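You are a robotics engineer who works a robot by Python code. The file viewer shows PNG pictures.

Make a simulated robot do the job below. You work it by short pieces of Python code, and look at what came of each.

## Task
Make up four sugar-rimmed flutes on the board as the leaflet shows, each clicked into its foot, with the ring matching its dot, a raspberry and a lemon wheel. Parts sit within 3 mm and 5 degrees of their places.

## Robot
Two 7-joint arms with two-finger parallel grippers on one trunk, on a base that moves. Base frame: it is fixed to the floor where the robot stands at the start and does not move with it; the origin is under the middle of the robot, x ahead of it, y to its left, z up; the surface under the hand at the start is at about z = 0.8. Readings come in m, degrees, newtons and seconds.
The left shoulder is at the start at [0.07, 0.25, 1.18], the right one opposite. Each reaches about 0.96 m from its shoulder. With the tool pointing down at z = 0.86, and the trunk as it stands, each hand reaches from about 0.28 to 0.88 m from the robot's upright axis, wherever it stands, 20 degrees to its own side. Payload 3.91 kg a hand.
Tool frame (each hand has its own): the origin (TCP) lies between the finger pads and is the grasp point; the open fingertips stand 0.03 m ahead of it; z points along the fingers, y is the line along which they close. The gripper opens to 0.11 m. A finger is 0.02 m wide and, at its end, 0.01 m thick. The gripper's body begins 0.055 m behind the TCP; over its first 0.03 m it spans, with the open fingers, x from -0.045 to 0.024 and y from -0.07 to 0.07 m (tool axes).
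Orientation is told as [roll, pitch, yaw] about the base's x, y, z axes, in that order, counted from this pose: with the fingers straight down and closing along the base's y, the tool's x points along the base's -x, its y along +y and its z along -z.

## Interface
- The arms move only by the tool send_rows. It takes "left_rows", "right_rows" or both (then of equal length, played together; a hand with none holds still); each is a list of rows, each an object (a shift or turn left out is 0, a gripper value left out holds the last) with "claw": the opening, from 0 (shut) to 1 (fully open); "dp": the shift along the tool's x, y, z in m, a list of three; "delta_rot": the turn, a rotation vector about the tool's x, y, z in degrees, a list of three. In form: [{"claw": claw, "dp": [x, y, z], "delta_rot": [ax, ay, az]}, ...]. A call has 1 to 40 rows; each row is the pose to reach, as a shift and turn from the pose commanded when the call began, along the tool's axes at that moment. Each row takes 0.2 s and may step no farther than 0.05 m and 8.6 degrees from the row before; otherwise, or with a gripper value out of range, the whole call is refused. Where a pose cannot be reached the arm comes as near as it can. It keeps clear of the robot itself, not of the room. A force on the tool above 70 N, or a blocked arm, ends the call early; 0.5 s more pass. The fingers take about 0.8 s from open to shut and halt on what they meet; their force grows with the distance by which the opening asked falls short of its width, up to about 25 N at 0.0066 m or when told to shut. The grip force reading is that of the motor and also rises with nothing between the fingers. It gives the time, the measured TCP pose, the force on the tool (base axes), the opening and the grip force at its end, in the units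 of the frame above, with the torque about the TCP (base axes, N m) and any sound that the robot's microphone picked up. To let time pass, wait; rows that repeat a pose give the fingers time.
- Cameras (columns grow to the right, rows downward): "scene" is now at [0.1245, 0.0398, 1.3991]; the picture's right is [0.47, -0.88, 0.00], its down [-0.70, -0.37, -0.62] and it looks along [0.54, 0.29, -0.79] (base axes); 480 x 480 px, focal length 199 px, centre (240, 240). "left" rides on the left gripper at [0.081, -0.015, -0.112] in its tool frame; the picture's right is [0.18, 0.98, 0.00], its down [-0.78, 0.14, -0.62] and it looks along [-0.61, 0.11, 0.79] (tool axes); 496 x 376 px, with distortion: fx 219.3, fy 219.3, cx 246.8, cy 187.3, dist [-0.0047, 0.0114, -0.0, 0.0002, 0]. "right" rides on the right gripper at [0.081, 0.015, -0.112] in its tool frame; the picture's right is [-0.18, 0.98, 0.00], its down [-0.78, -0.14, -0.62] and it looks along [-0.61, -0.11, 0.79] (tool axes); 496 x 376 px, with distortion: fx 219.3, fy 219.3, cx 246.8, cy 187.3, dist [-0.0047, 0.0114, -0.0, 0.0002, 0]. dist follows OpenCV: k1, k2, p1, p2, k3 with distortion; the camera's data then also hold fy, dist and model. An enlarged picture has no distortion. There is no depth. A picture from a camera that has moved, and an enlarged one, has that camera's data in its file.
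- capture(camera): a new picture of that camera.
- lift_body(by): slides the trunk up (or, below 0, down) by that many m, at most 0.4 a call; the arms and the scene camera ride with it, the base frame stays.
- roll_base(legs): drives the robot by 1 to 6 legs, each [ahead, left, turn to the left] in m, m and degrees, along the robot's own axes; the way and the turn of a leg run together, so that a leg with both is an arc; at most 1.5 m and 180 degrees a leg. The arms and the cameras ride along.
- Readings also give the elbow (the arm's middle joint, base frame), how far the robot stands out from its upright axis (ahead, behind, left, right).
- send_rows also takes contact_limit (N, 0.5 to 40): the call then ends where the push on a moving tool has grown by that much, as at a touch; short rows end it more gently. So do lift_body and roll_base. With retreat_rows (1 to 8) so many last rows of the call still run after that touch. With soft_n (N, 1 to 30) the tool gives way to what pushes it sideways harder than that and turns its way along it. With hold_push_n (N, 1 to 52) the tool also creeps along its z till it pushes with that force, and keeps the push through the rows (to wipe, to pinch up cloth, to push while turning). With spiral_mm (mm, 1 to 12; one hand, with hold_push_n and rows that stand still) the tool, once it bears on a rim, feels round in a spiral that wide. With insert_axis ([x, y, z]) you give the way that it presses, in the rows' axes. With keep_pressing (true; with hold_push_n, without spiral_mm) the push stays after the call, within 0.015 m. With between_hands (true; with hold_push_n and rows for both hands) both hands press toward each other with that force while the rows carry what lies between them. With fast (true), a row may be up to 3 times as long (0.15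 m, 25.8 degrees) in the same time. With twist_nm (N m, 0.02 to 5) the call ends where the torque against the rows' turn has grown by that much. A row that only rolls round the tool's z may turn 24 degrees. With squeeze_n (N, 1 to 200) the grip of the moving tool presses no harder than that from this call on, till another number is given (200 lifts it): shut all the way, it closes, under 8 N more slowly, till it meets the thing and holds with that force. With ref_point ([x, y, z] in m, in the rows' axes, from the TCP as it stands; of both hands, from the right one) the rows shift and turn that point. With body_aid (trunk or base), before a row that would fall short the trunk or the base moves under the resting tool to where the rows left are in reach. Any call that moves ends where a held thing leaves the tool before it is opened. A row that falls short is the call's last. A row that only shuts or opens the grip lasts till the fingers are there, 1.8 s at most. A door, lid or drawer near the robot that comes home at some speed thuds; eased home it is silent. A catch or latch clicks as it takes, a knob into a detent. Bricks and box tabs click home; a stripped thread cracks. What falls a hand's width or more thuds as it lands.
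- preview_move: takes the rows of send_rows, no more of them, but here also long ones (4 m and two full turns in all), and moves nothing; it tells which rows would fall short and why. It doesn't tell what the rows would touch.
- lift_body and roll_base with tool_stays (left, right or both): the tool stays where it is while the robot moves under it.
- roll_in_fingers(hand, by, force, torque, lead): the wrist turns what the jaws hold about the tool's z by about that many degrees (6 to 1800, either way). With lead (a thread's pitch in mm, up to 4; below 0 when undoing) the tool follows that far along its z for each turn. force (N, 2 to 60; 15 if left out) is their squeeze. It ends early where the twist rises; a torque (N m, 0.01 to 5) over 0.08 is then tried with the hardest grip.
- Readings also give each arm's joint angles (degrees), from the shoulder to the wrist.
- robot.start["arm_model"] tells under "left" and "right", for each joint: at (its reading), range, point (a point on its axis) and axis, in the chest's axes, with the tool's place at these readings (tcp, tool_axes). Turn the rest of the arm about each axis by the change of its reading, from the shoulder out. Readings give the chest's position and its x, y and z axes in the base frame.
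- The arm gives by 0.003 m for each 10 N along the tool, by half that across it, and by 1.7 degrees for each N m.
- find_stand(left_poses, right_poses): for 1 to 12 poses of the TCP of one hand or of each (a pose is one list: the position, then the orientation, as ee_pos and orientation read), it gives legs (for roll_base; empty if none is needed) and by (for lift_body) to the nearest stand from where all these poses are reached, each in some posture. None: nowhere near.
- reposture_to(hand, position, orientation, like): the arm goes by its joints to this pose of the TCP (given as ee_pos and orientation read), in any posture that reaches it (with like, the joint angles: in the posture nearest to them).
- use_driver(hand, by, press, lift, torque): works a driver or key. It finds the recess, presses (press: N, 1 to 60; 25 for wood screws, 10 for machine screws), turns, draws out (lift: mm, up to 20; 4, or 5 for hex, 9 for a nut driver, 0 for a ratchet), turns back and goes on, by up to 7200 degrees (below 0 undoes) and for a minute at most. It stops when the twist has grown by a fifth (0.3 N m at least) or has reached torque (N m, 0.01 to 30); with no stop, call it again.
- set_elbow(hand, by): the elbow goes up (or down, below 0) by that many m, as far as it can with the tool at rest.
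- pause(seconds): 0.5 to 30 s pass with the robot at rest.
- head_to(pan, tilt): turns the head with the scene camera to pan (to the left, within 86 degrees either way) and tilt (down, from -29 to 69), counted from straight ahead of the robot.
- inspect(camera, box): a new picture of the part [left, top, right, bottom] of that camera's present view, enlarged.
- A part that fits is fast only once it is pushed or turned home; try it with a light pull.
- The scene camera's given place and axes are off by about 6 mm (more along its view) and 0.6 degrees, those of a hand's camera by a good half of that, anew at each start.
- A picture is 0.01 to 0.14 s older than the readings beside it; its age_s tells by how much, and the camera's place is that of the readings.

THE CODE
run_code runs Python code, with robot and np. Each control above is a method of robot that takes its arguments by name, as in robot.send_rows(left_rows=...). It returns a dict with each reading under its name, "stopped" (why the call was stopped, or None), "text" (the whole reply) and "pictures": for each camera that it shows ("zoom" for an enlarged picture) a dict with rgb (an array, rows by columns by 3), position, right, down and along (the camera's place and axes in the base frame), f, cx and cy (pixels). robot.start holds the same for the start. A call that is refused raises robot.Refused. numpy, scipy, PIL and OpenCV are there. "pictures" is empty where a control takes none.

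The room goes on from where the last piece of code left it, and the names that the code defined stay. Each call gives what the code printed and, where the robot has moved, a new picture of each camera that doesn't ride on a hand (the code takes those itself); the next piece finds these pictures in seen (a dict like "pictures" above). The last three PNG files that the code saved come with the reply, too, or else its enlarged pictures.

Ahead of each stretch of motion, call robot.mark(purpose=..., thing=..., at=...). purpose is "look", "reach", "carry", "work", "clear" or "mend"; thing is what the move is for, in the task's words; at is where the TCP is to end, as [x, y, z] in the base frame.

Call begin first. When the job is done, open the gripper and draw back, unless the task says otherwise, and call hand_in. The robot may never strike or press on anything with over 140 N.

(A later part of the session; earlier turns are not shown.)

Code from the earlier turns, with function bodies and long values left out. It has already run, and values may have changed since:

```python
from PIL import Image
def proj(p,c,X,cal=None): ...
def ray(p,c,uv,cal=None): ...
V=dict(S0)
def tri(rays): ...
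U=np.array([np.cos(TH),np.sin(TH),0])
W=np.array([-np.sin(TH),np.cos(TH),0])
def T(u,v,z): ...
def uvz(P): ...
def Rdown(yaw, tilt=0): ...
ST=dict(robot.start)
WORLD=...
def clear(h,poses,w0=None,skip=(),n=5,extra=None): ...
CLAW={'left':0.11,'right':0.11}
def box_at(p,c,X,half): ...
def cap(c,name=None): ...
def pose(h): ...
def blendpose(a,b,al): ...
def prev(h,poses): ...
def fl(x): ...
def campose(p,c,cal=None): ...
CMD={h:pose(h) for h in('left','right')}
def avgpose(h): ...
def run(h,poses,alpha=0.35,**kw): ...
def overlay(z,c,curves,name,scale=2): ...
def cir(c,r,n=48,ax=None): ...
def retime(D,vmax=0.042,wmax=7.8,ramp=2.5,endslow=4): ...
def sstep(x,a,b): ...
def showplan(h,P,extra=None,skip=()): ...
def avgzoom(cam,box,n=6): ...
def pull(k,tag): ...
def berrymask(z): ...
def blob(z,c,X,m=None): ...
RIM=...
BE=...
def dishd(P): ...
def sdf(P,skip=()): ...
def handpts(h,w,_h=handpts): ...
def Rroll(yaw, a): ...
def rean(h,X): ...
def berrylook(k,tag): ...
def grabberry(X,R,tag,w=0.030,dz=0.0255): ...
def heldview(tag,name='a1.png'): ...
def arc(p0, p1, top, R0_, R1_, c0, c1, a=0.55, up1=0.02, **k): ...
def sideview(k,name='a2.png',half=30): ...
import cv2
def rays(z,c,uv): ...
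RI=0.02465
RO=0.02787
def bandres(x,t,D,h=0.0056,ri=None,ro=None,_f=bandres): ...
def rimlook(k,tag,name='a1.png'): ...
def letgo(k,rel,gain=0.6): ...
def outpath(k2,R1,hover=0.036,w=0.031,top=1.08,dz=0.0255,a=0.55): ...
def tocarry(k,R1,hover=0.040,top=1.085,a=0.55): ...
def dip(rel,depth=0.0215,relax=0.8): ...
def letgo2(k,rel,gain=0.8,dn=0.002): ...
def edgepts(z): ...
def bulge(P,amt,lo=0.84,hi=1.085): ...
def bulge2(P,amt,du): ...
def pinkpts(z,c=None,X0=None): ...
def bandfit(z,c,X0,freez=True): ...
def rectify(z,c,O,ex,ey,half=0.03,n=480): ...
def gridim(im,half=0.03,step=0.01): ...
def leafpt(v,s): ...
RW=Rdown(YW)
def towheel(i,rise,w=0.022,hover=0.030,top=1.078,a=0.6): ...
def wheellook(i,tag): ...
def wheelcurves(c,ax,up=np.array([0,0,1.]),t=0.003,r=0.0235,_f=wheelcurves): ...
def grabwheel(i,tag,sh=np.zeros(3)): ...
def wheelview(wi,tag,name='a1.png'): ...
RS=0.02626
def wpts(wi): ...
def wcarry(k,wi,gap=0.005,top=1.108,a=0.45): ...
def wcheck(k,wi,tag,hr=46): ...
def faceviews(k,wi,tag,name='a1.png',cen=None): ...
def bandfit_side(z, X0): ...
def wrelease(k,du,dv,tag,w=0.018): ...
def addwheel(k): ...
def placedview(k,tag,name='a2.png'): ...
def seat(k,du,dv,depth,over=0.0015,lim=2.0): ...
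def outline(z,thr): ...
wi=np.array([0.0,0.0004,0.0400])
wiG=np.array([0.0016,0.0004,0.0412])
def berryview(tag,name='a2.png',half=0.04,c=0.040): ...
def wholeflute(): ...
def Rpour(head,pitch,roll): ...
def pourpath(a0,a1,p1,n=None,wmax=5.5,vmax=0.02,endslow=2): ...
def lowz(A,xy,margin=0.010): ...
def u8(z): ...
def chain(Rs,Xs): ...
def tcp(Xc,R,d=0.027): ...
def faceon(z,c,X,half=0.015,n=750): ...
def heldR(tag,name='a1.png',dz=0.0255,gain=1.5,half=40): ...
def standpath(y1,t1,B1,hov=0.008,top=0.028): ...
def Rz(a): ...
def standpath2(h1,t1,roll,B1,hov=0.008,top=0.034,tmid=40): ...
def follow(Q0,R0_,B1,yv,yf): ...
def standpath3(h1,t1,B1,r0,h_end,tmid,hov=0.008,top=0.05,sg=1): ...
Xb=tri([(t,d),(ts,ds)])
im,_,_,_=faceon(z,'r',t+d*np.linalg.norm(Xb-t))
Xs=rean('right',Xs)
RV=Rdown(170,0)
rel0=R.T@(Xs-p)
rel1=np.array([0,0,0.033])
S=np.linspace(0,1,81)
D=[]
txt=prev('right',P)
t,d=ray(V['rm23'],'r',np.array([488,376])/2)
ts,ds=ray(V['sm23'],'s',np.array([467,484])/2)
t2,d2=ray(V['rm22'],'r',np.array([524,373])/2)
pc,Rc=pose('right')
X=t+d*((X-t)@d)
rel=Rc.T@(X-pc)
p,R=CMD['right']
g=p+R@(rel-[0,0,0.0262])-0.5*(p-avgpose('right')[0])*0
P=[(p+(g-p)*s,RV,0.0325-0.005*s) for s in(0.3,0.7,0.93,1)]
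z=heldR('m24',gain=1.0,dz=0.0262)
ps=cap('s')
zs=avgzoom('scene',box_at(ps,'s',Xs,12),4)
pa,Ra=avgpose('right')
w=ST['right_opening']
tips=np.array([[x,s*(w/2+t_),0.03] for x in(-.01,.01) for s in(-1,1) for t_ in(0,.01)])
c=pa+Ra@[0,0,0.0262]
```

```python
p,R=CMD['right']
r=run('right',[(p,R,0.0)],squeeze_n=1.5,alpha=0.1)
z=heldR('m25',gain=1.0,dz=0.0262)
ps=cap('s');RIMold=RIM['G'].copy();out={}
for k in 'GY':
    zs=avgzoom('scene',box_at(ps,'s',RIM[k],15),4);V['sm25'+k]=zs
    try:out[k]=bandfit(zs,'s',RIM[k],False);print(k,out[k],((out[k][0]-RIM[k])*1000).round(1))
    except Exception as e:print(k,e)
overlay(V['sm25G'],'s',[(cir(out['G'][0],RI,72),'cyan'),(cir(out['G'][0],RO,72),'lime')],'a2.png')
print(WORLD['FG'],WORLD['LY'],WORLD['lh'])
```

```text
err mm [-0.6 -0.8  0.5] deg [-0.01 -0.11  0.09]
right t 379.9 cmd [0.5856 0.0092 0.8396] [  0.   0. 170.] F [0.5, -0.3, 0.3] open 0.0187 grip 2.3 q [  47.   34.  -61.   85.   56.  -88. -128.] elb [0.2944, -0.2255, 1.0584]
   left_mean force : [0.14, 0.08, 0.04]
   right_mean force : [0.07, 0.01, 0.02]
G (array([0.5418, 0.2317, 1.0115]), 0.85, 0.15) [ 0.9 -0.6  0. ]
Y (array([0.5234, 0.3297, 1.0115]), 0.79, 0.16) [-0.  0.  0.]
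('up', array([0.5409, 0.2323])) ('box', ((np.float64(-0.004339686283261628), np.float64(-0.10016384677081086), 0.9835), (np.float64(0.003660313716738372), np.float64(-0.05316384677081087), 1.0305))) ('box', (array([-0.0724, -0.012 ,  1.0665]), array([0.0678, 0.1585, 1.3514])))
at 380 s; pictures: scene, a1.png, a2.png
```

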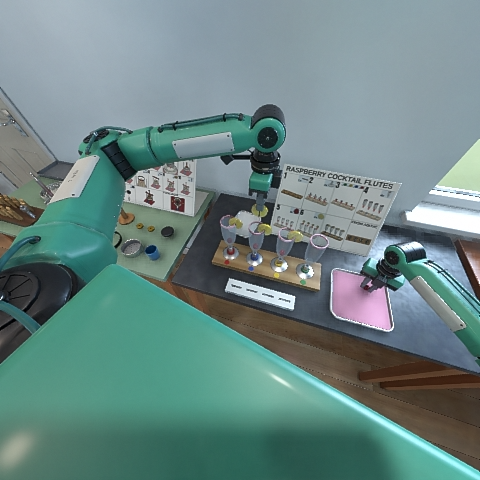

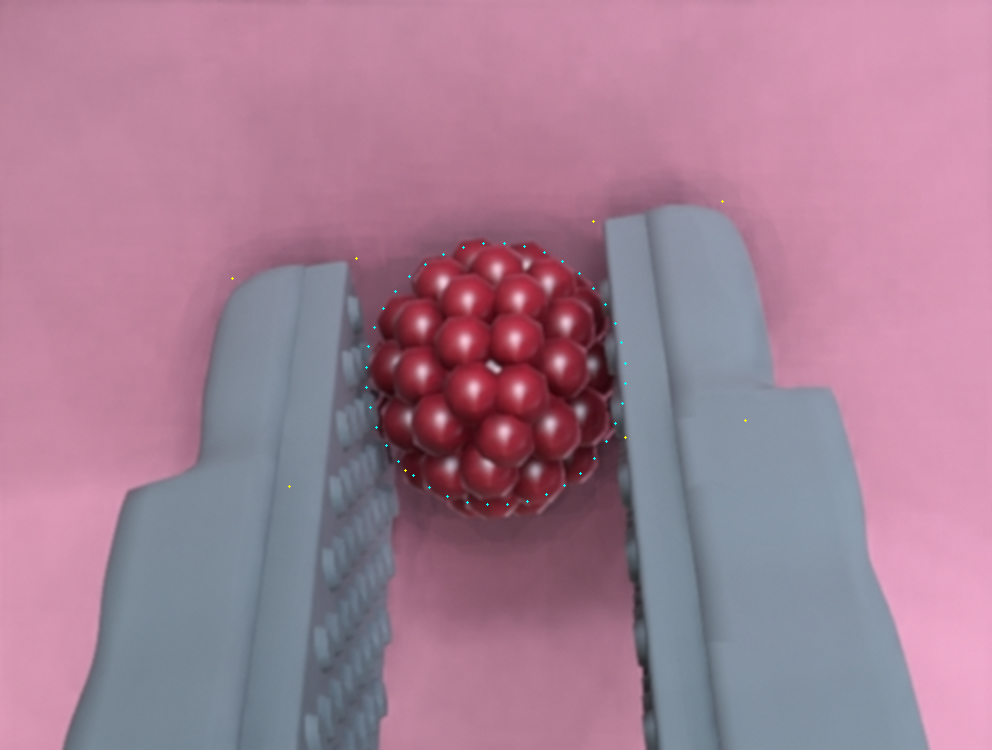

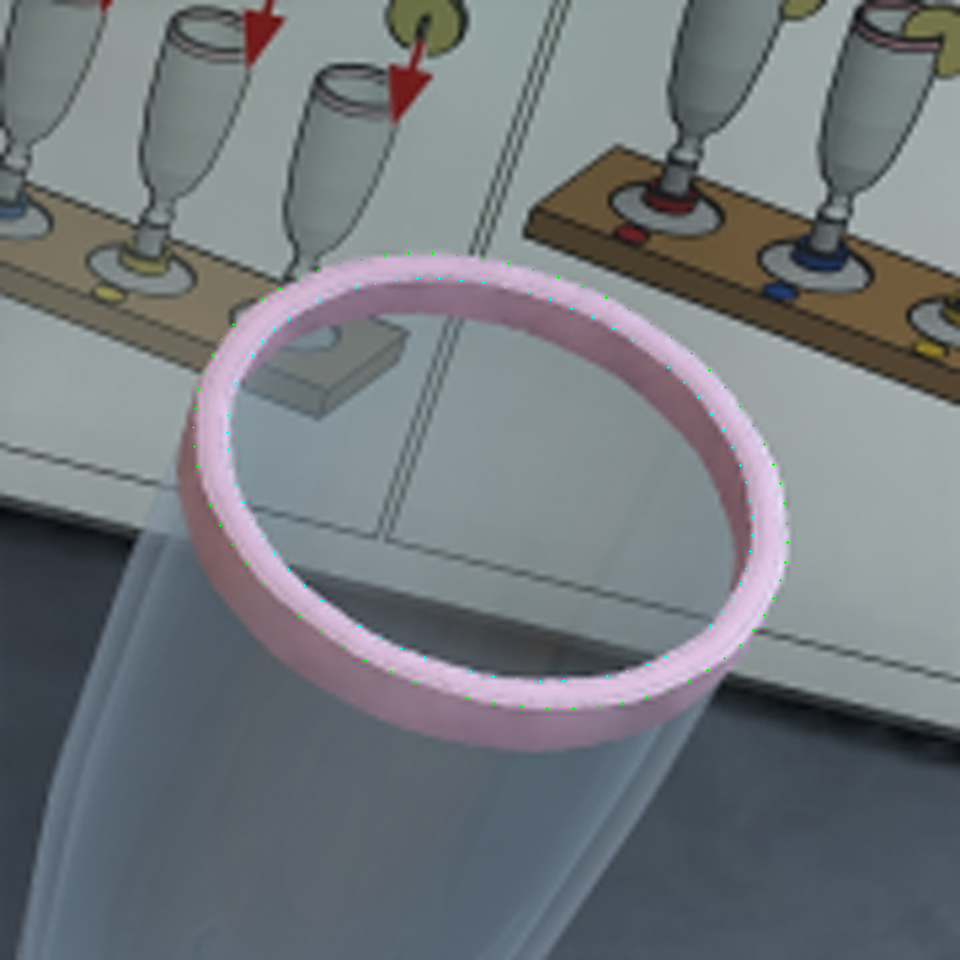

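```python
RIM['G']=out['G'][0].copy();WORLD['FG']=('up',RIM['G'][:2].copy());BE.pop('G')
p,R=CMD['right'];end=RIM['G']+[0,0,0.042];RF=Rdown(170,0)
S=np.linspace(0,1,161)
from scipy.interpolate import BSpline
C=np.array([p,p+[0,0,0.06],[0.582,0.03,0.98],[0.565,0.12,1.075],[0.545,0.225,1.085],end])
sp=BSpline([0,0,0,0,1/3,2/3,1,1,1,1],C,3)
D=[(sp(s),RF,0.0) for s in S]
P=[(p+[0,0,0.003],RF,0.0)]+retime(D[1:],vmax=0.036,ramp=2.5,endslow=5)
P=P[:-1]+[(end+[0,0,0.002],RF,0.0),(end,RF,0.0)]
bp=np.array([[0,0,0.0365],[0.01,0,0.033],[-0.01,0,0.033]])
Q=showplan('right',P,extra=bp)
print(prev('right',P+[(RIM['G']+[0,0,0.005],RF,None)]))
print(clear('right',[(a,b,0.019) for a,b,_ in P[3:]],extra=bp,n=6))
```

```text
16 rows [(('held', 'tray'), -7, 0), (('tip', 'tray'), 0, 0), (('held', 'table'), 7, 0), (('held', 'FG'), 8, 15), (('tip', 'table'), 13, 0), (('tip', 'FG'), 14, 15)]
[[  48.   34.  -61.   84.   56.  -88. -129.]
 [  56.   33.  -58.   94.   62. -103. -121.]
 [  64.   18.  -58.   95.   66. -114. -105.]
 [  63.   12.  -61.   93.   63. -112. -102.]] [  63.   12.  -61.   93.   63. -112. -102.] elbow [ 0.4  -0.08  1.11] 0.0 (np.float64(0.093), 'lh', 15) every row is in reach
every row is in reach
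[(('held', 'FG'), 8, 12), (('tip', 'FG'), 14, 12), (('tip', 'LY'), 28, 11), (('fing', 'LY'), 30, 12), (('fing', 'FG'), 41, 12), (('held', 'LY'), 47, 11)]
at 380 s; pictures: scene
```

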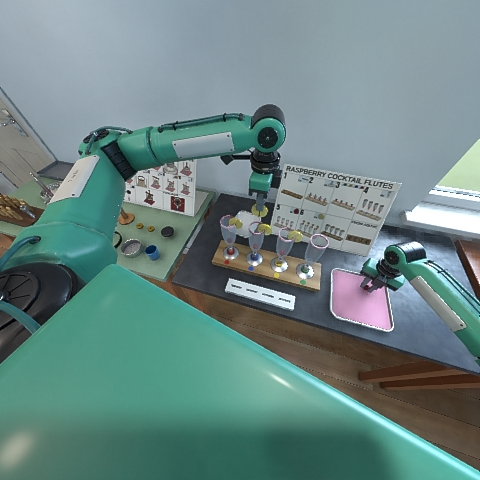

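```python
robot.mark(purpose='mend',thing='raspberry back into the green flute',at=fl(end))
r=run('right',P,alpha=0.25)
def rimlookR(k,tag,name='a1.png'):
    z=avgzoom('right',box_at(cap('r'),'r',RIM[k],80),3);V['r'+tag]=z;pc,Rc=pose('right');pa,Ra=avgpose('right')
    f0=bandfit(z,'r',RIM[k]+(pc-pa)*[0,0,1],False);f1=bandfit(z,'r',f0[0]);Xc=0.5*(f0[0]+f1[0])
    rel=Rc.T@(Xc-pc)
    print('rim in tool: fixed z',(Rc.T@(f0[0]-pc)*1000).round(1),f0[1:],'free z',(Rc.T@(f1[0]-pc)*1000).round(1),f1[1:],'by map',(Ra.T@(RIM[k]-pa)*1000).round(1),'cam-avg',((pc-pa)*1000).round(1))
    overlay(z,'r',[(cir(Xc,RI,72),'cyan'),(cir(Xc,RO,72),'lime')],name)
    return rel
def sceneR(k,tag,name='a2.png',half=17,dz=0.0262):
    pa,Ra=avgpose('right');zs=avgzoom('scene',box_at(cap('s'),'s',RIM[k],half),4);V['s'+tag]=zs
    w=ST['right_opening'];tips=np.array([[x,s*(w/2+t_),0.03] for x in(-.01,.01) for s in(-1,1) for t_ in(0,.01)]);c=pa+Ra@[0,0,dz]
    overlay(zs,'s',[(cir(c,0.0103,40,c-campose(zs,'s')[0]),'cyan'),(pa+tips@Ra.T,'yellow'),(cir(RIM[k],RO,72),'lime')],name);print('berry by pose - rim',((c-RIM[k])*1000).round(1))
rel=rimlookR('G','m26');sceneR('G','m26');z=heldR('m26h','a3.png',gain=1.0,dz=0.0262)
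```

```text
err mm [ 0.7 -0.1 -0.7] deg [-0.05 -0.12  0.1 ]
right t 383.5 cmd [0.5419 0.2317 1.0533] [  0.   0. 170.] F [0.3, -0.1, -0.1] open 0.0187 grip 1.8 q [  75.   17.  -76.   94.   76. -100.  -97.] elb [0.4179, -0.1117, 1.1822]
rim in tool: fixed z [ 1.   0.4 41.3] (0.82, 0.16) free z [ 0.6  0.4 42.5] (0.89, 0.17) by map [-0.8  0.  41.3] cam-avg [-0.3 -0.  -0.1]
berry by pose - rim [ 0.7 -0.1 15.1]
at 384 s; pictures: scene, a1.png, a2.png, a3.png
```

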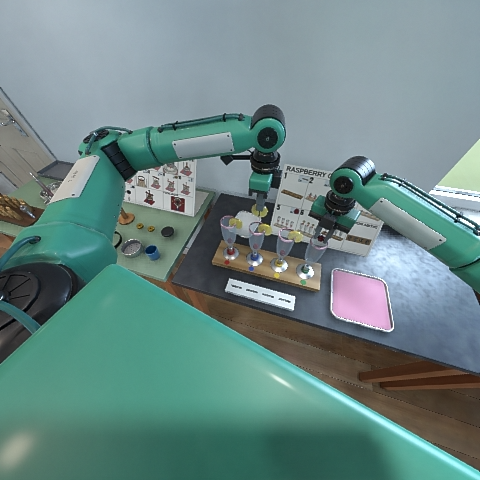

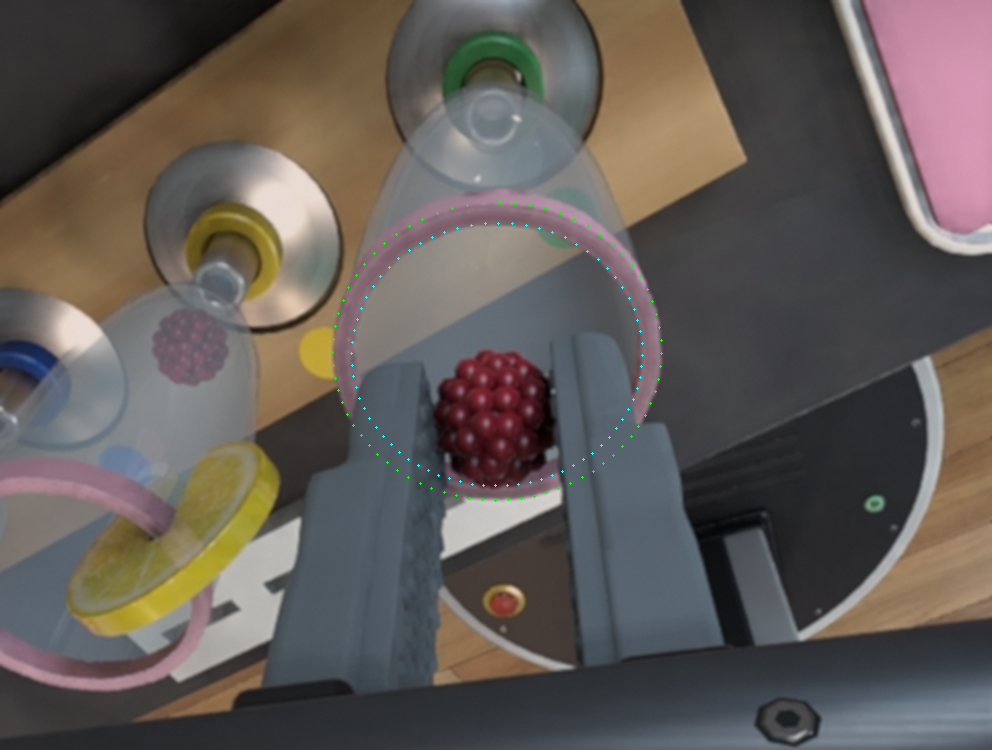

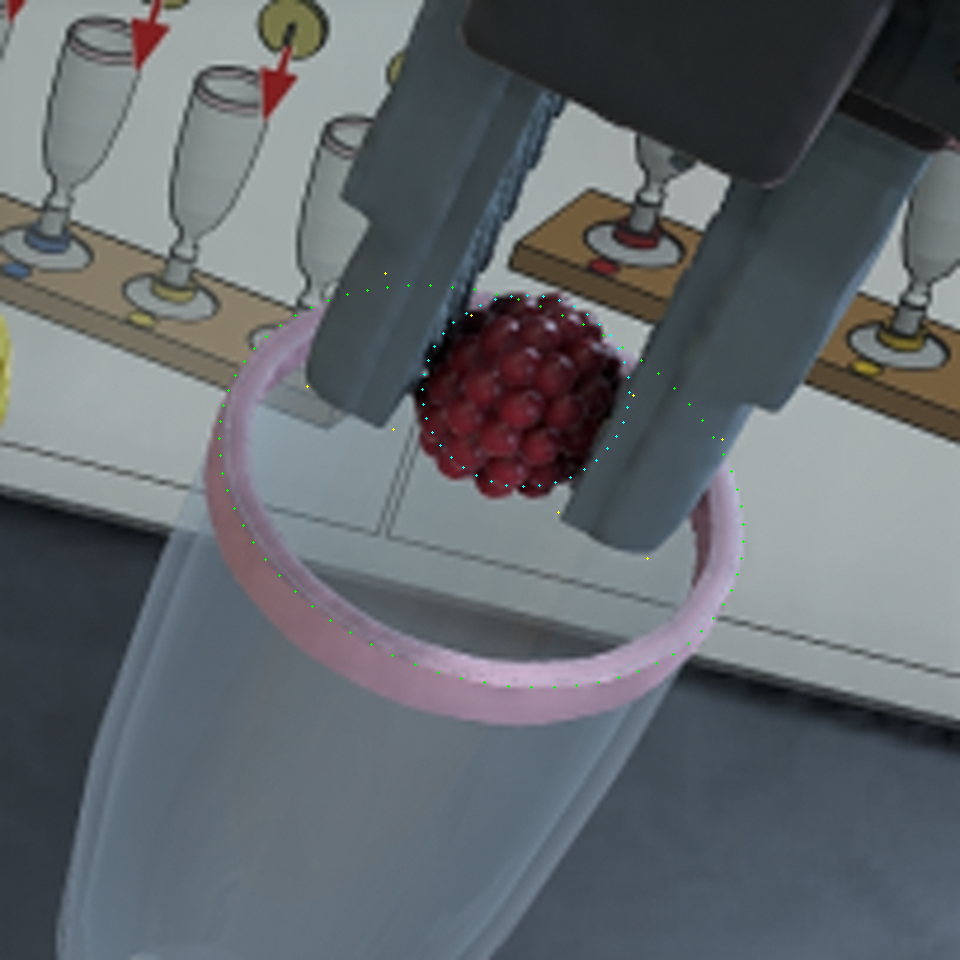

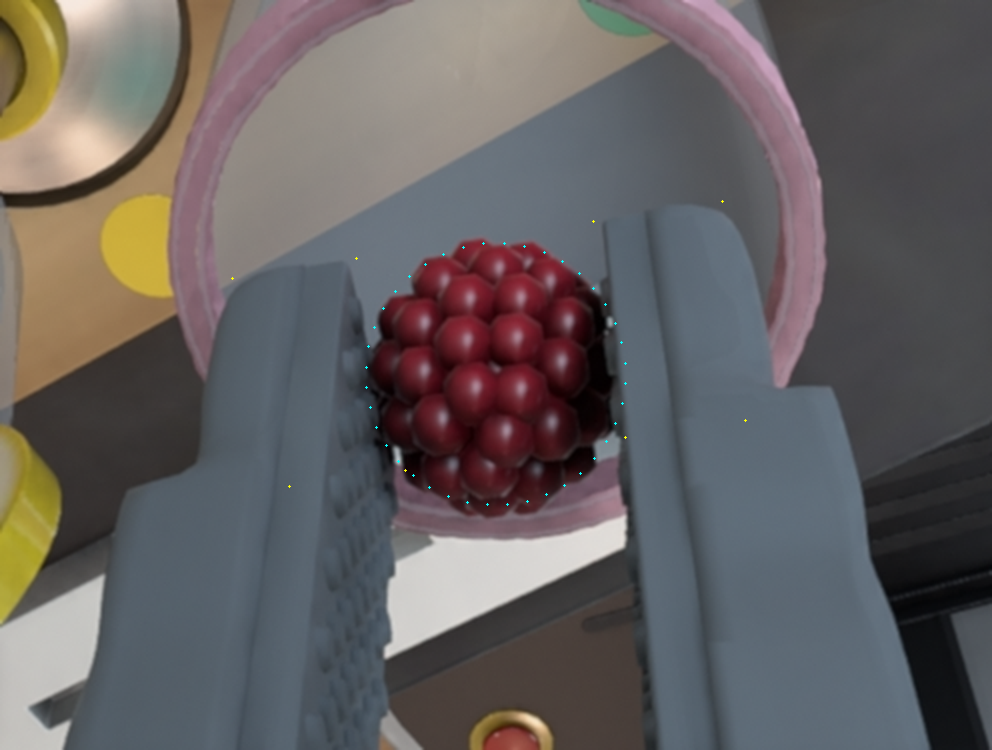

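```python
p,R=CMD['right'];sh=np.array([0.0004,-0.0005,0]);dd=0.0415-0.03+0.022
zs_=np.linspace(0,dd,int(np.ceil(dd/0.0045))+1)[1:]
robot.mark(purpose='mend',thing='raspberry back into the green flute',at=fl(p+sh-[0,0,dd]))
r=run('right',[(p+sh-[0,0,z_],RF,None) for z_ in zs_],contact_limit=2.5,alpha=0.2)
rel=rimlookR('G','m27');sceneR('G','m27',half=19);z=heldR('m27h','a3.png',gain=1.0,dz=0.0262,half=55)
```

```text
err mm [-0.8  1.2  0.8] deg [-0.03 -0.02  0.07]
right t 385.4 cmd [0.5422 0.2315 1.02  ] [  0.   0. 170.] F [-0.5, 0.0, -0.6] open 0.0187 grip 1.8 q [ 72.  17. -77.  93.  73. -98. -97.] elb [0.4086, -0.1139, 1.1674]
rim in tool: fixed z [1.6 0.8 9.2] (0.77, 0.19) free z [1.4 0.8 9.6] (0.78, 0.19) by map [0.4 0.6 9.2] cam-avg [0.6 0.9 0.2]
berry by pose - rim [ -0.3   0.6 -17. ]
at 385 s; pictures: scene, a1.png, a2.png, a3.png
```

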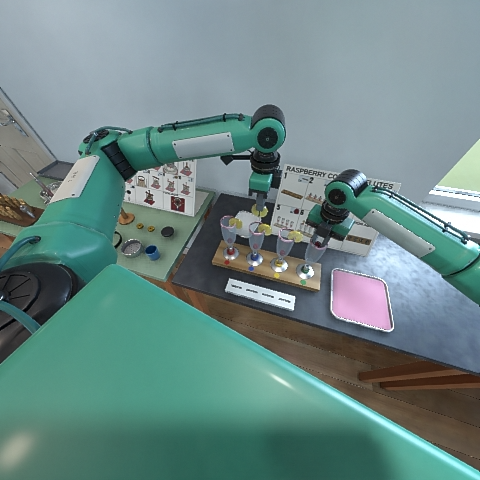

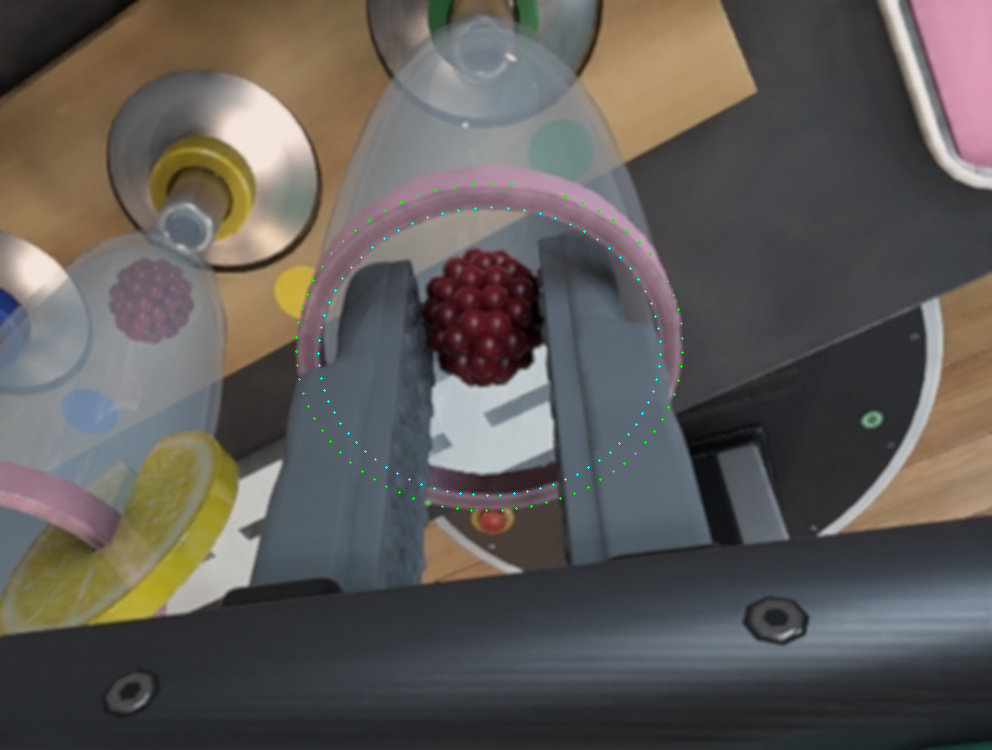

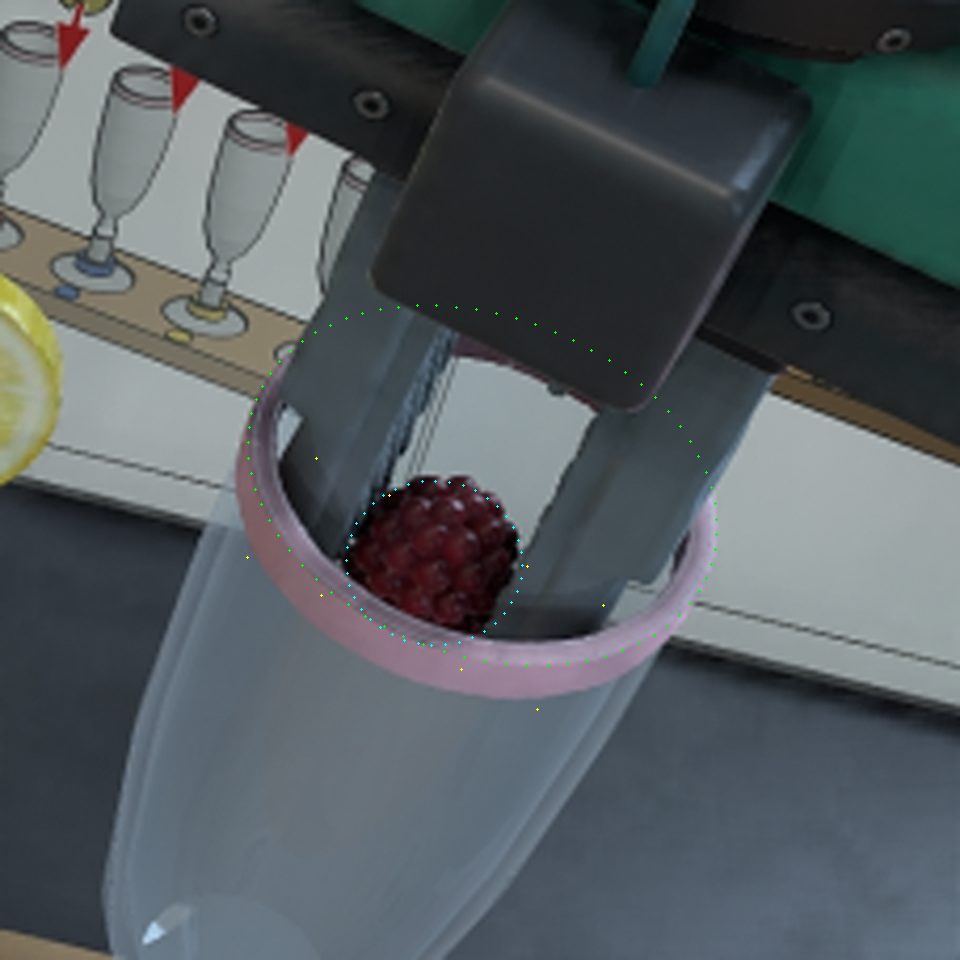

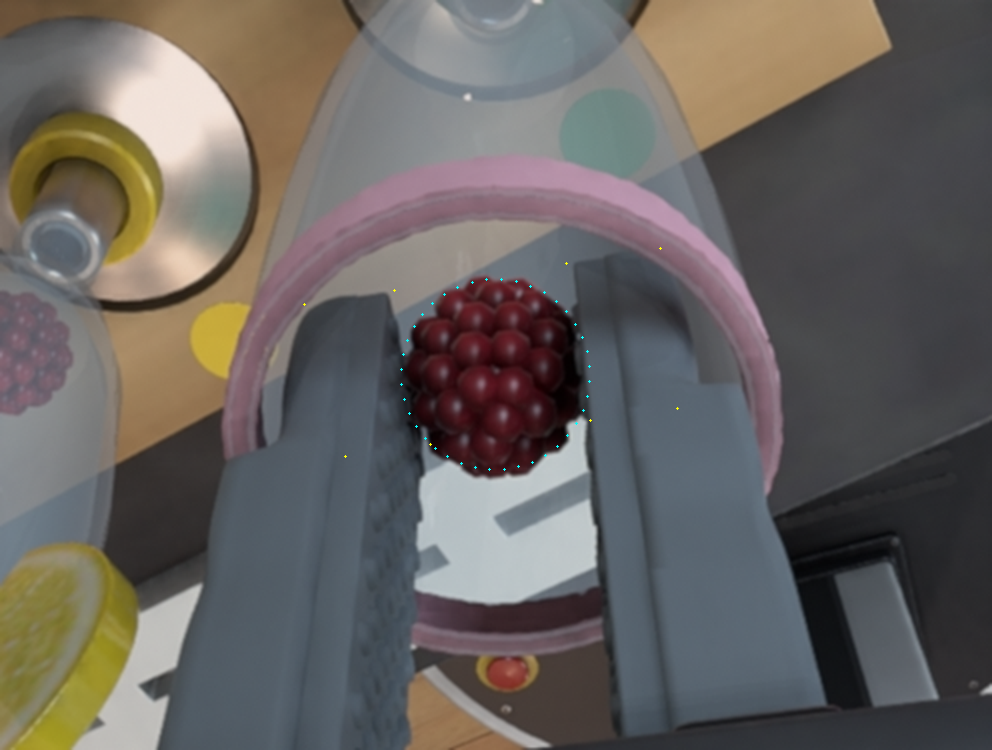

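```python
p,R=CMD['right'];q=p+[0.0009,-0.0009,-0.003]
r=run('right',[(p+(q-p)*0.6,RF,None),(q,RF,None)],alpha=0.1)
rel=rimlookR('G','m28');sceneR('G','m28',half=19)
```

```text
err mm [0.8 1.6 0.7] deg [-0.04 -0.08  0.12]
right t 386.1 cmd [0.5431 0.2307 1.0171] [  0.   0. 170.] F [-0.8, 0.1, 0.2] open 0.0187 grip 1.6 q [ 72.  17. -77.  93.  73. -98. -98.] elb [0.4087, -0.1142, 1.1627]
rim in tool: fixed z [0.1 0.4 6.2] (0.73, 0.2) free z [0.6 0.4 5. ] (0.75, 0.2) by map [-2.   0.7  6.2] cam-avg [0.2 0.3 0.8]
berry by pose - rim [  2.1   0.4 -20. ]
at 386 s; pictures: scene, a1.png, a2.png
```

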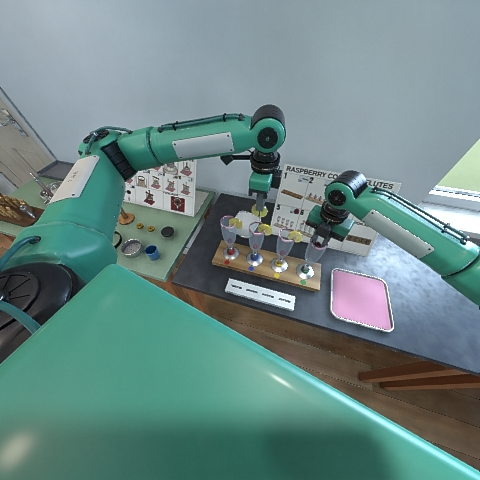

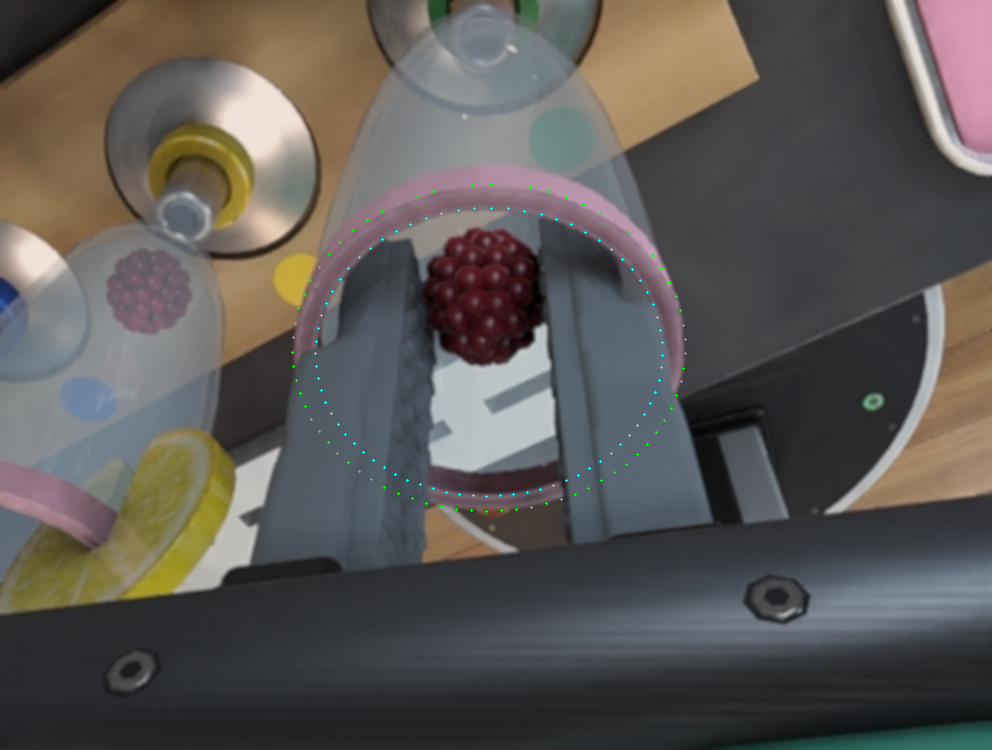

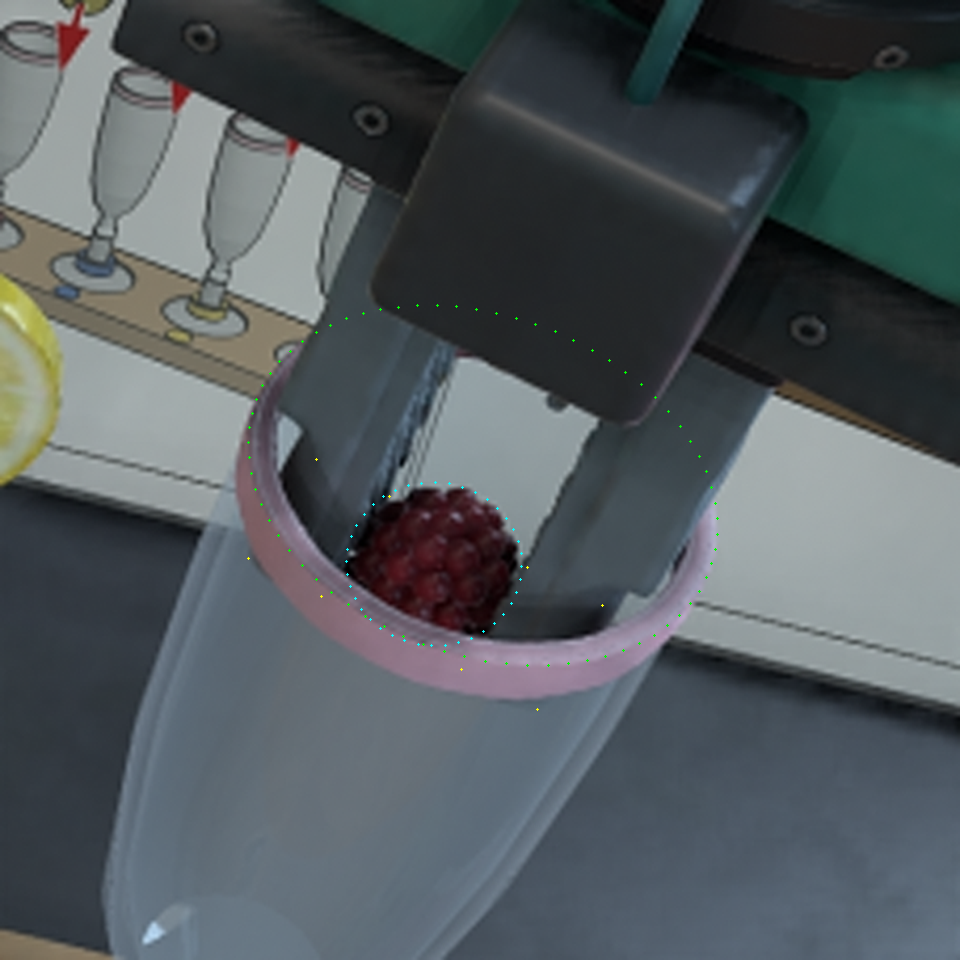

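```python
p,R=CMD['right'];w=ST['right_opening']+0.0033
r=run('right',[(p,R,w)],alpha=0.05);print(r['text'][-400:])
BC=np.r_[RIM['G'][:2],0.905]
ps=cap('s');ims=[]
for k in 'GY':
    c=np.r_[RIM[k][:2],0.9075];zs=avgzoom('scene',box_at(ps,'s',c,9),6);V['sm29'+k]=zs
    ims.append(gridim(np.clip(faceon(zs,'s',c,half=0.02,n=600)[0]*1.4,0,255),half=0.02,step=0.005))
Image.fromarray(np.hstack(ims).astype('uint8')).save('a1.png')
z=avgzoom('right',box_at(cap('r'),'r',BC,40),4);V['rm29']=z
overlay(z,'r',[(cir(BC+[0,0,0.0025],0.0103,40,BC-campose(z,'r')[0]),'cyan')],'a2.png')
```

```text
err mm [0.9 2.1 0.3] deg [-0.07  0.03 -0.35]
right t 386.7 cmd [0.5432 0.2308 1.0171] [  0.   0. 170.] F [-0.1, 0.0, -0.2] open 0.0219 grip 0.1 q [ 72.  17. -77.  93.  73. -98. -97.] elb [0.4103, -0.1145, 1.1662]
   left_mean force : [-0.28, -0.33, -0.34]
   right_mean force : [-0.06, 0.14, 0.42]
7.8, -97.2]
right_elbow: [0.4103, -0.1145, 1.1662]
right joints allow a turn about the tool's z of: [280.0, -70.0]
trunk travel left (down, up): [-0.715, 0.225]
robot x, y, heading: [-0.0264, 0.2342, -0.5]
stands out: [0.677, 0.29, 0.593, 0.419]
chest position: [-0.0225, 0.238, 1.2802]
chest axes: [[1.0, -0.0068, -0.0043], [0.0068, 1.0, -0.0008], [0.0043, 0.0008, 1.0]]
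head pan, tilt: [28.0, 51.8]
at 387 s; pictures: scene, a1.png, a2.png
```

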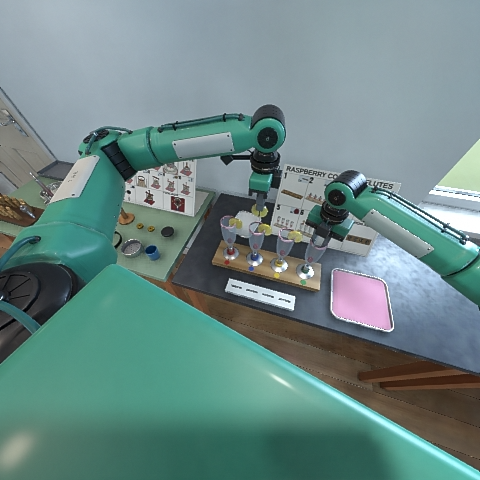

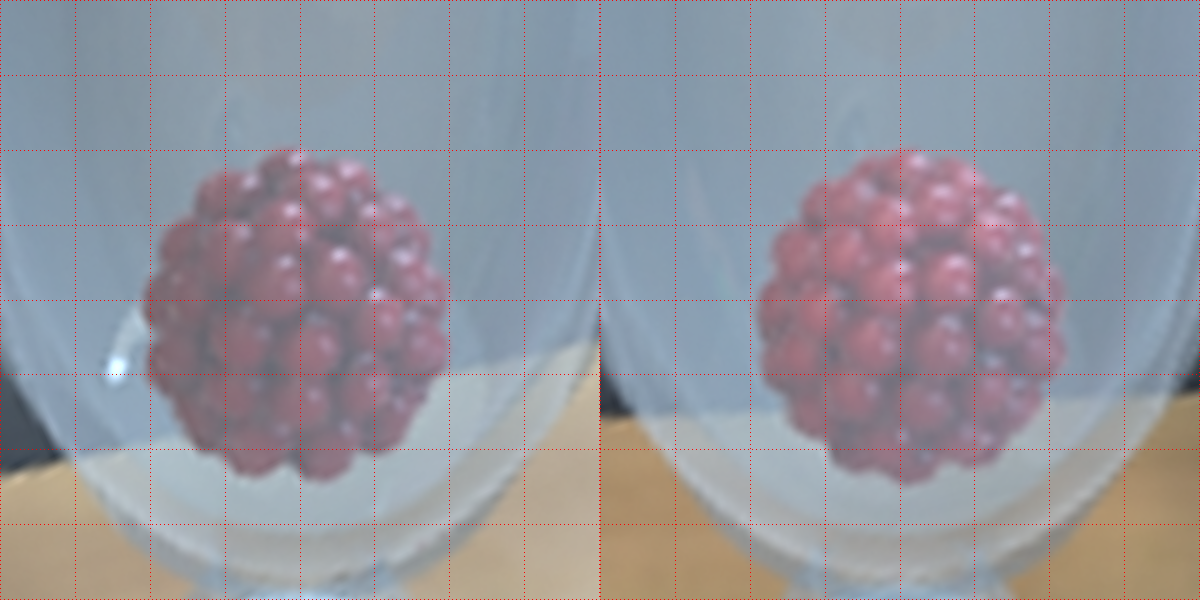

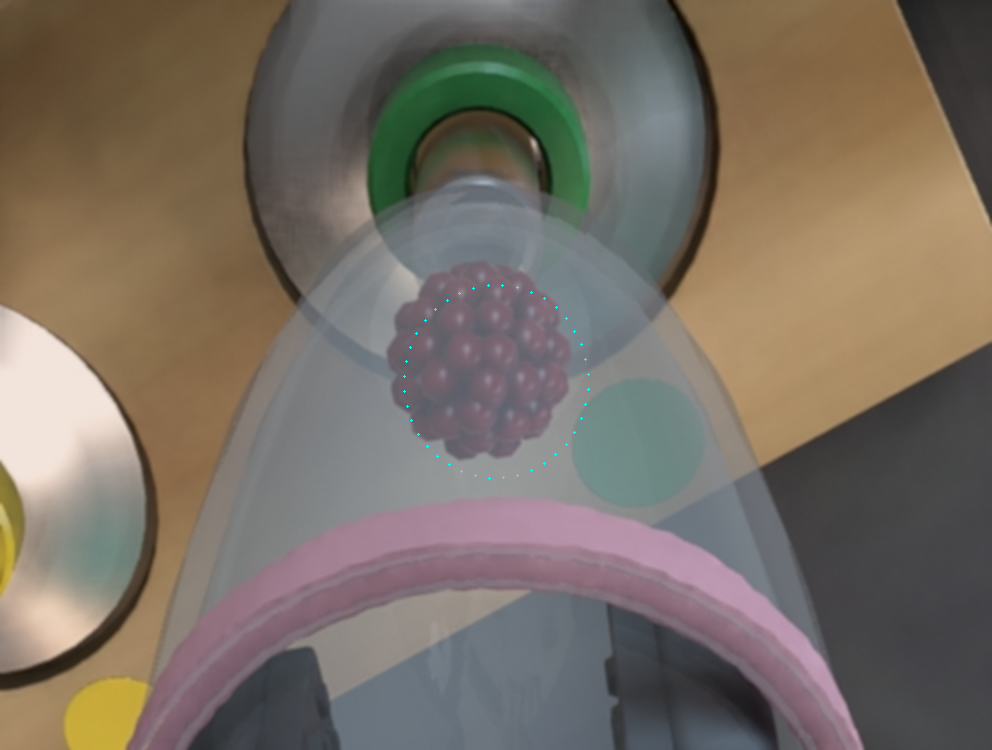

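```python
p,R=CMD['right'];w0=CLAW['right'];park=T(-0.075,-0.375,1.065)
up=p+[-0.0005,0,0.042]
P0=[(p+[-0.0005*min(1,d_/0.008),0,d_],RF,w0) for d_ in(0.003,0.008,0.015,0.025,0.038)]
C=np.array([p+[-0.0005,0,0.038],p+[-0.0005,0,0.065],p+[-0.004,-0.04,0.072],park+[0.005,0.06,0.012],park])
sp=BSpline([0,0,0,0,0.5,1,1,1,1],C,3);S=np.linspace(0,1,100)
D=[(sp(s),RF,w0+(0.08-w0)*float(sstep(s,0.45,0.95))) for s in S]
P=P0+retime(D,vmax=0.04,ramp=1.6,endslow=3)
Q=showplan('right',P);txt=prev('right',P);print(clear('right',P[5:],n=4))
if 'every row' in txt:
    robot.mark(purpose='clear',thing='raspberry in the green flute',at=fl(park))
    r=run('right',P,alpha=0.25)
    ps=cap('s');zs=avgzoom('scene',box_at(ps,'s',RIM['G'],15),4);f=bandfit(zs,'s',RIM['G'],False);print(f,((f[0]-RIM['G'])*1000).round(1))
    z=avgzoom('scene',box_at(ps,'s',RIM['G']-[0,0,0.09],42),3);Image.fromarray(u8(z)).resize((960,960),Image.LANCZOS).save('a1.png')
print(wiG,wi,CMD['left'][0],CLAW['left'],ST['left_opening'])
```

```text
14 rows [(('tip', 'FG'), 0, 0), (('fing', 'FG'), 8, 0), (('fing', 'LY'), 22, 1), (('tip', 'LY'), 28, 1), (('fing', 'FY'), 44, 0), (('body', 'LY'), 45, 0)]
[[  72.   17.  -77.   92.   73.  -98.  -98.]
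 [  76.   17.  -75.   94.   77. -102.  -97.]
 [  73.   41.  -71.  109.   80. -102. -105.]] [  71.   49.  -70.  111.   80. -100. -111.] elbow [ 0.3  -0.31  1.2 ] 0.0 (np.float64(0.094), 'lh', 0) every row is in reach
[(('tip', 'FG'), 31, 0), (('tip', 'LY'), 33, 0), (('fing', 'LY'), 45, 0), (('fing', 'FG'), 58, 0)]
err mm [-0.4  0.7 -0. ] deg [0.32 0.11 0.11]
right t 390.3 cmd [ 0.5108 -0.003   1.065 ] [ -0.1  -0.  170. ] F [-0.5, 0.6, -0.4] open 0.0794 grip 0.0 q [  75.   50.  -74.  111.   82.  -97. -111.] elb [0.3024, -0.307, 1.2132]
(array([0.5417, 0.2318, 1.0115]), 0.85, 0.16) [-0.1  0.1  0. ]
[0.0016 0.0004 0.0412] [0.     0.0004 0.04  ] [0.5019 0.4223 1.1304] 0.0038 0.0058
at 390 s; pictures: scene, a1.png
```

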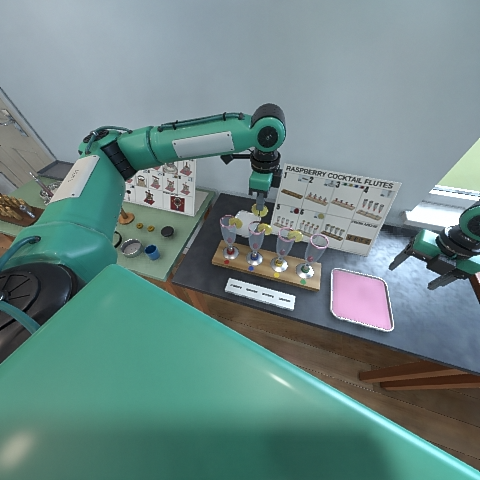

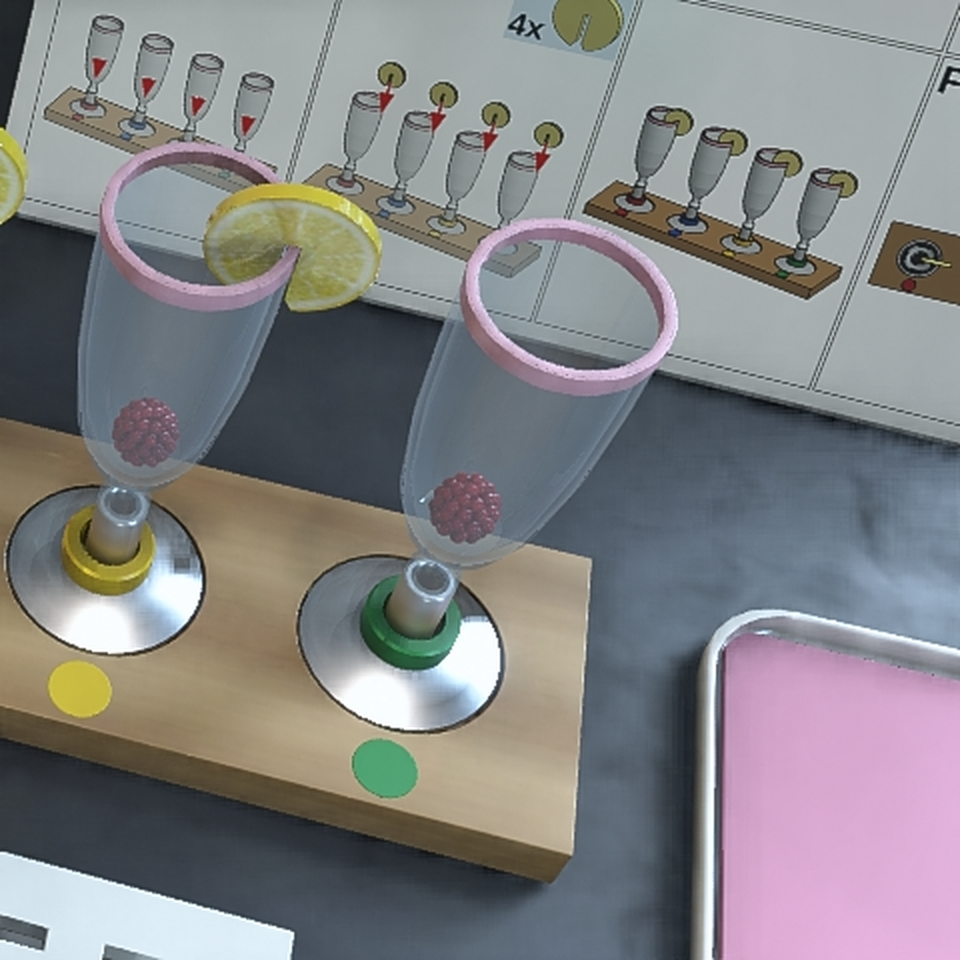

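```python
WORLD.pop('lh');pr_,Rr_=CMD['right'];hp=np.vstack(list(handpts('right',0.08).values()))@Rr_.T+pr_;q_=np.array([uvz(a) for a in hp]);WORLD['rh']=('box',(q_.min(0),q_.max(0)))
wi=wiG.copy();p,R=CMD['left'];end=RIM['G']-RS*W+[0,0,0.0235+0.006]-RW@wi
C=np.array([p,p+(end-p)*[0.3,0.3,0],np.r_[(p+(end-p)*0.75)[:2],1.124],np.r_[end[:2],1.112],end])
sp=BSpline([0,0,0,0,0.5,1,1,1,1],C,3)
D=[(sp(s),RW,0.0) for s in np.linspace(0,1,100)]
P=[(a,b,None) for a,b,_ in retime(D,vmax=0.04,ramp=2.2,endslow=5)][:-1]+[(end+[0,0,0.0015],RW,None),(end,RW,None)]
Q=showplan('left',P,extra=wpts(wi));txt=prev('left',P);print(clear('left',P[:-5],extra=wpts(wi),n=4),end)
```

```text
10 rows [(('held', 'FG'), 8, 9), (('held', 'LY'), 30, 4), (('held', 'LB'), 35, 1), (('tip', 'FG'), 43, 9), (('held', 'FY'), 51, 3), (('held', 'FB'), 56, 0)]
[[  84.   42.  -77.  111.   90. -100.  -11.]
 [  85.   17.  -80.   93.   86.  -99.   -3.]] [ 83.  13. -82.  89.  83. -96.  -4.] elbow [0.44 0.56 1.24] 0.0 (np.float64(0.071), 'rh', 9) every row is in reach
[(('held', 'LY'), 30, 4), (('held', 'LB'), 35, 1), (('held', 'FG'), 47, 4), (('held', 'FY'), 51, 3)] [0.5466 0.2043 1.0822]
at 390 s; pictures: scene
```

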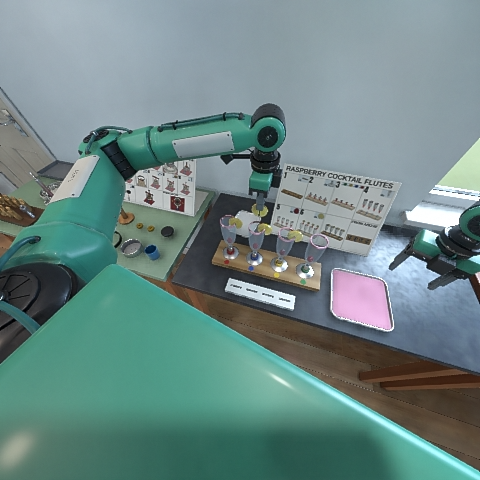

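```python
robot.mark(purpose='mend',thing='lemon wheel back onto the green rim',at=fl(end))
r=run('left',P,alpha=0.25)
def wcheck2(k,wi,tag):
    pa,Ra=avgpose('left');c=pa+Ra@wi
    rel=rimlook(k,tag+'rim');pc,Rc=pose('left');z=V['l'+tag+'rim'];Xc=pc+Rc@rel
    overlay(z,'l',[(cir(Xc,RI,72),'cyan'),(cir(Xc,RO,72),'lime')]+wheelcurves(pc+Rc@wi,Rc[:,1],-Rc[:,2]),'a1.png')
    d=Ra@(rel-wi);off=np.array([d@U,d@W-RS,d[2]]);print('rim seat minus wheel centre, u v z mm',(off*1000).round(1))
    z=avgzoom('scene',box_at(cap('s'),'s',c-[0,0,0.015],15),4);V['s'+tag]=z
    overlay(z,'s',[(cir(RIM[k],RI,72),'cyan'),(cir(RIM[k],RO,72),'lime')]+wheelcurves(c,Ra[:,1],-Ra[:,2]),'a2.png')
    im=rectify(z,'s',c-0.003*U,-W,np.array([0,0,1.]),half=0.04,n=800).astype('uint8').copy()
    cv2.circle(im,(400,400),235,(255,0,0),1);cv2.rectangle(im,(378,355),(422,635),(255,0,0),1);Image.fromarray(im).save('a3.png')
    print('by map: seat minus wheel',(np.array([(RIM[k]-c)@U,(RIM[k]-c)@W-RS,(RIM[k]-c)[2]])*1000).round(1))
    return off
off=wcheck2('G',wi,'m30')
```

```text
err mm [2.1 0.2 0.1] deg [ 0.27 -0.    0.18]
left t 393.2 cmd [0.5471 0.2043 1.0822] [  0.    0.1 -79.2] F [-0.7, -0.3, 0.7] open 0.0058 grip 4.7 q [ 84.  13. -82.  90.  83. -97.  -3.] elb [0.4332, 0.5581, 1.2367]
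rim in tool: fixed z [26.6 -0.5 71. ] (0.79, 0.21) free z [26.4 -0.3 72. ] (0.84, 0.23) by map [27.8 -1.6 71. ] cam-avg [ 0.1  0.2 -0.4]
rim seat minus wheel centre, u v z mm [ -0.8  -1.2 -30.2]
by map: seat minus wheel [ -2.1   0.  -29.7]
at 393 s; pictures: scene, a1.png, a2.png, a3.png
```

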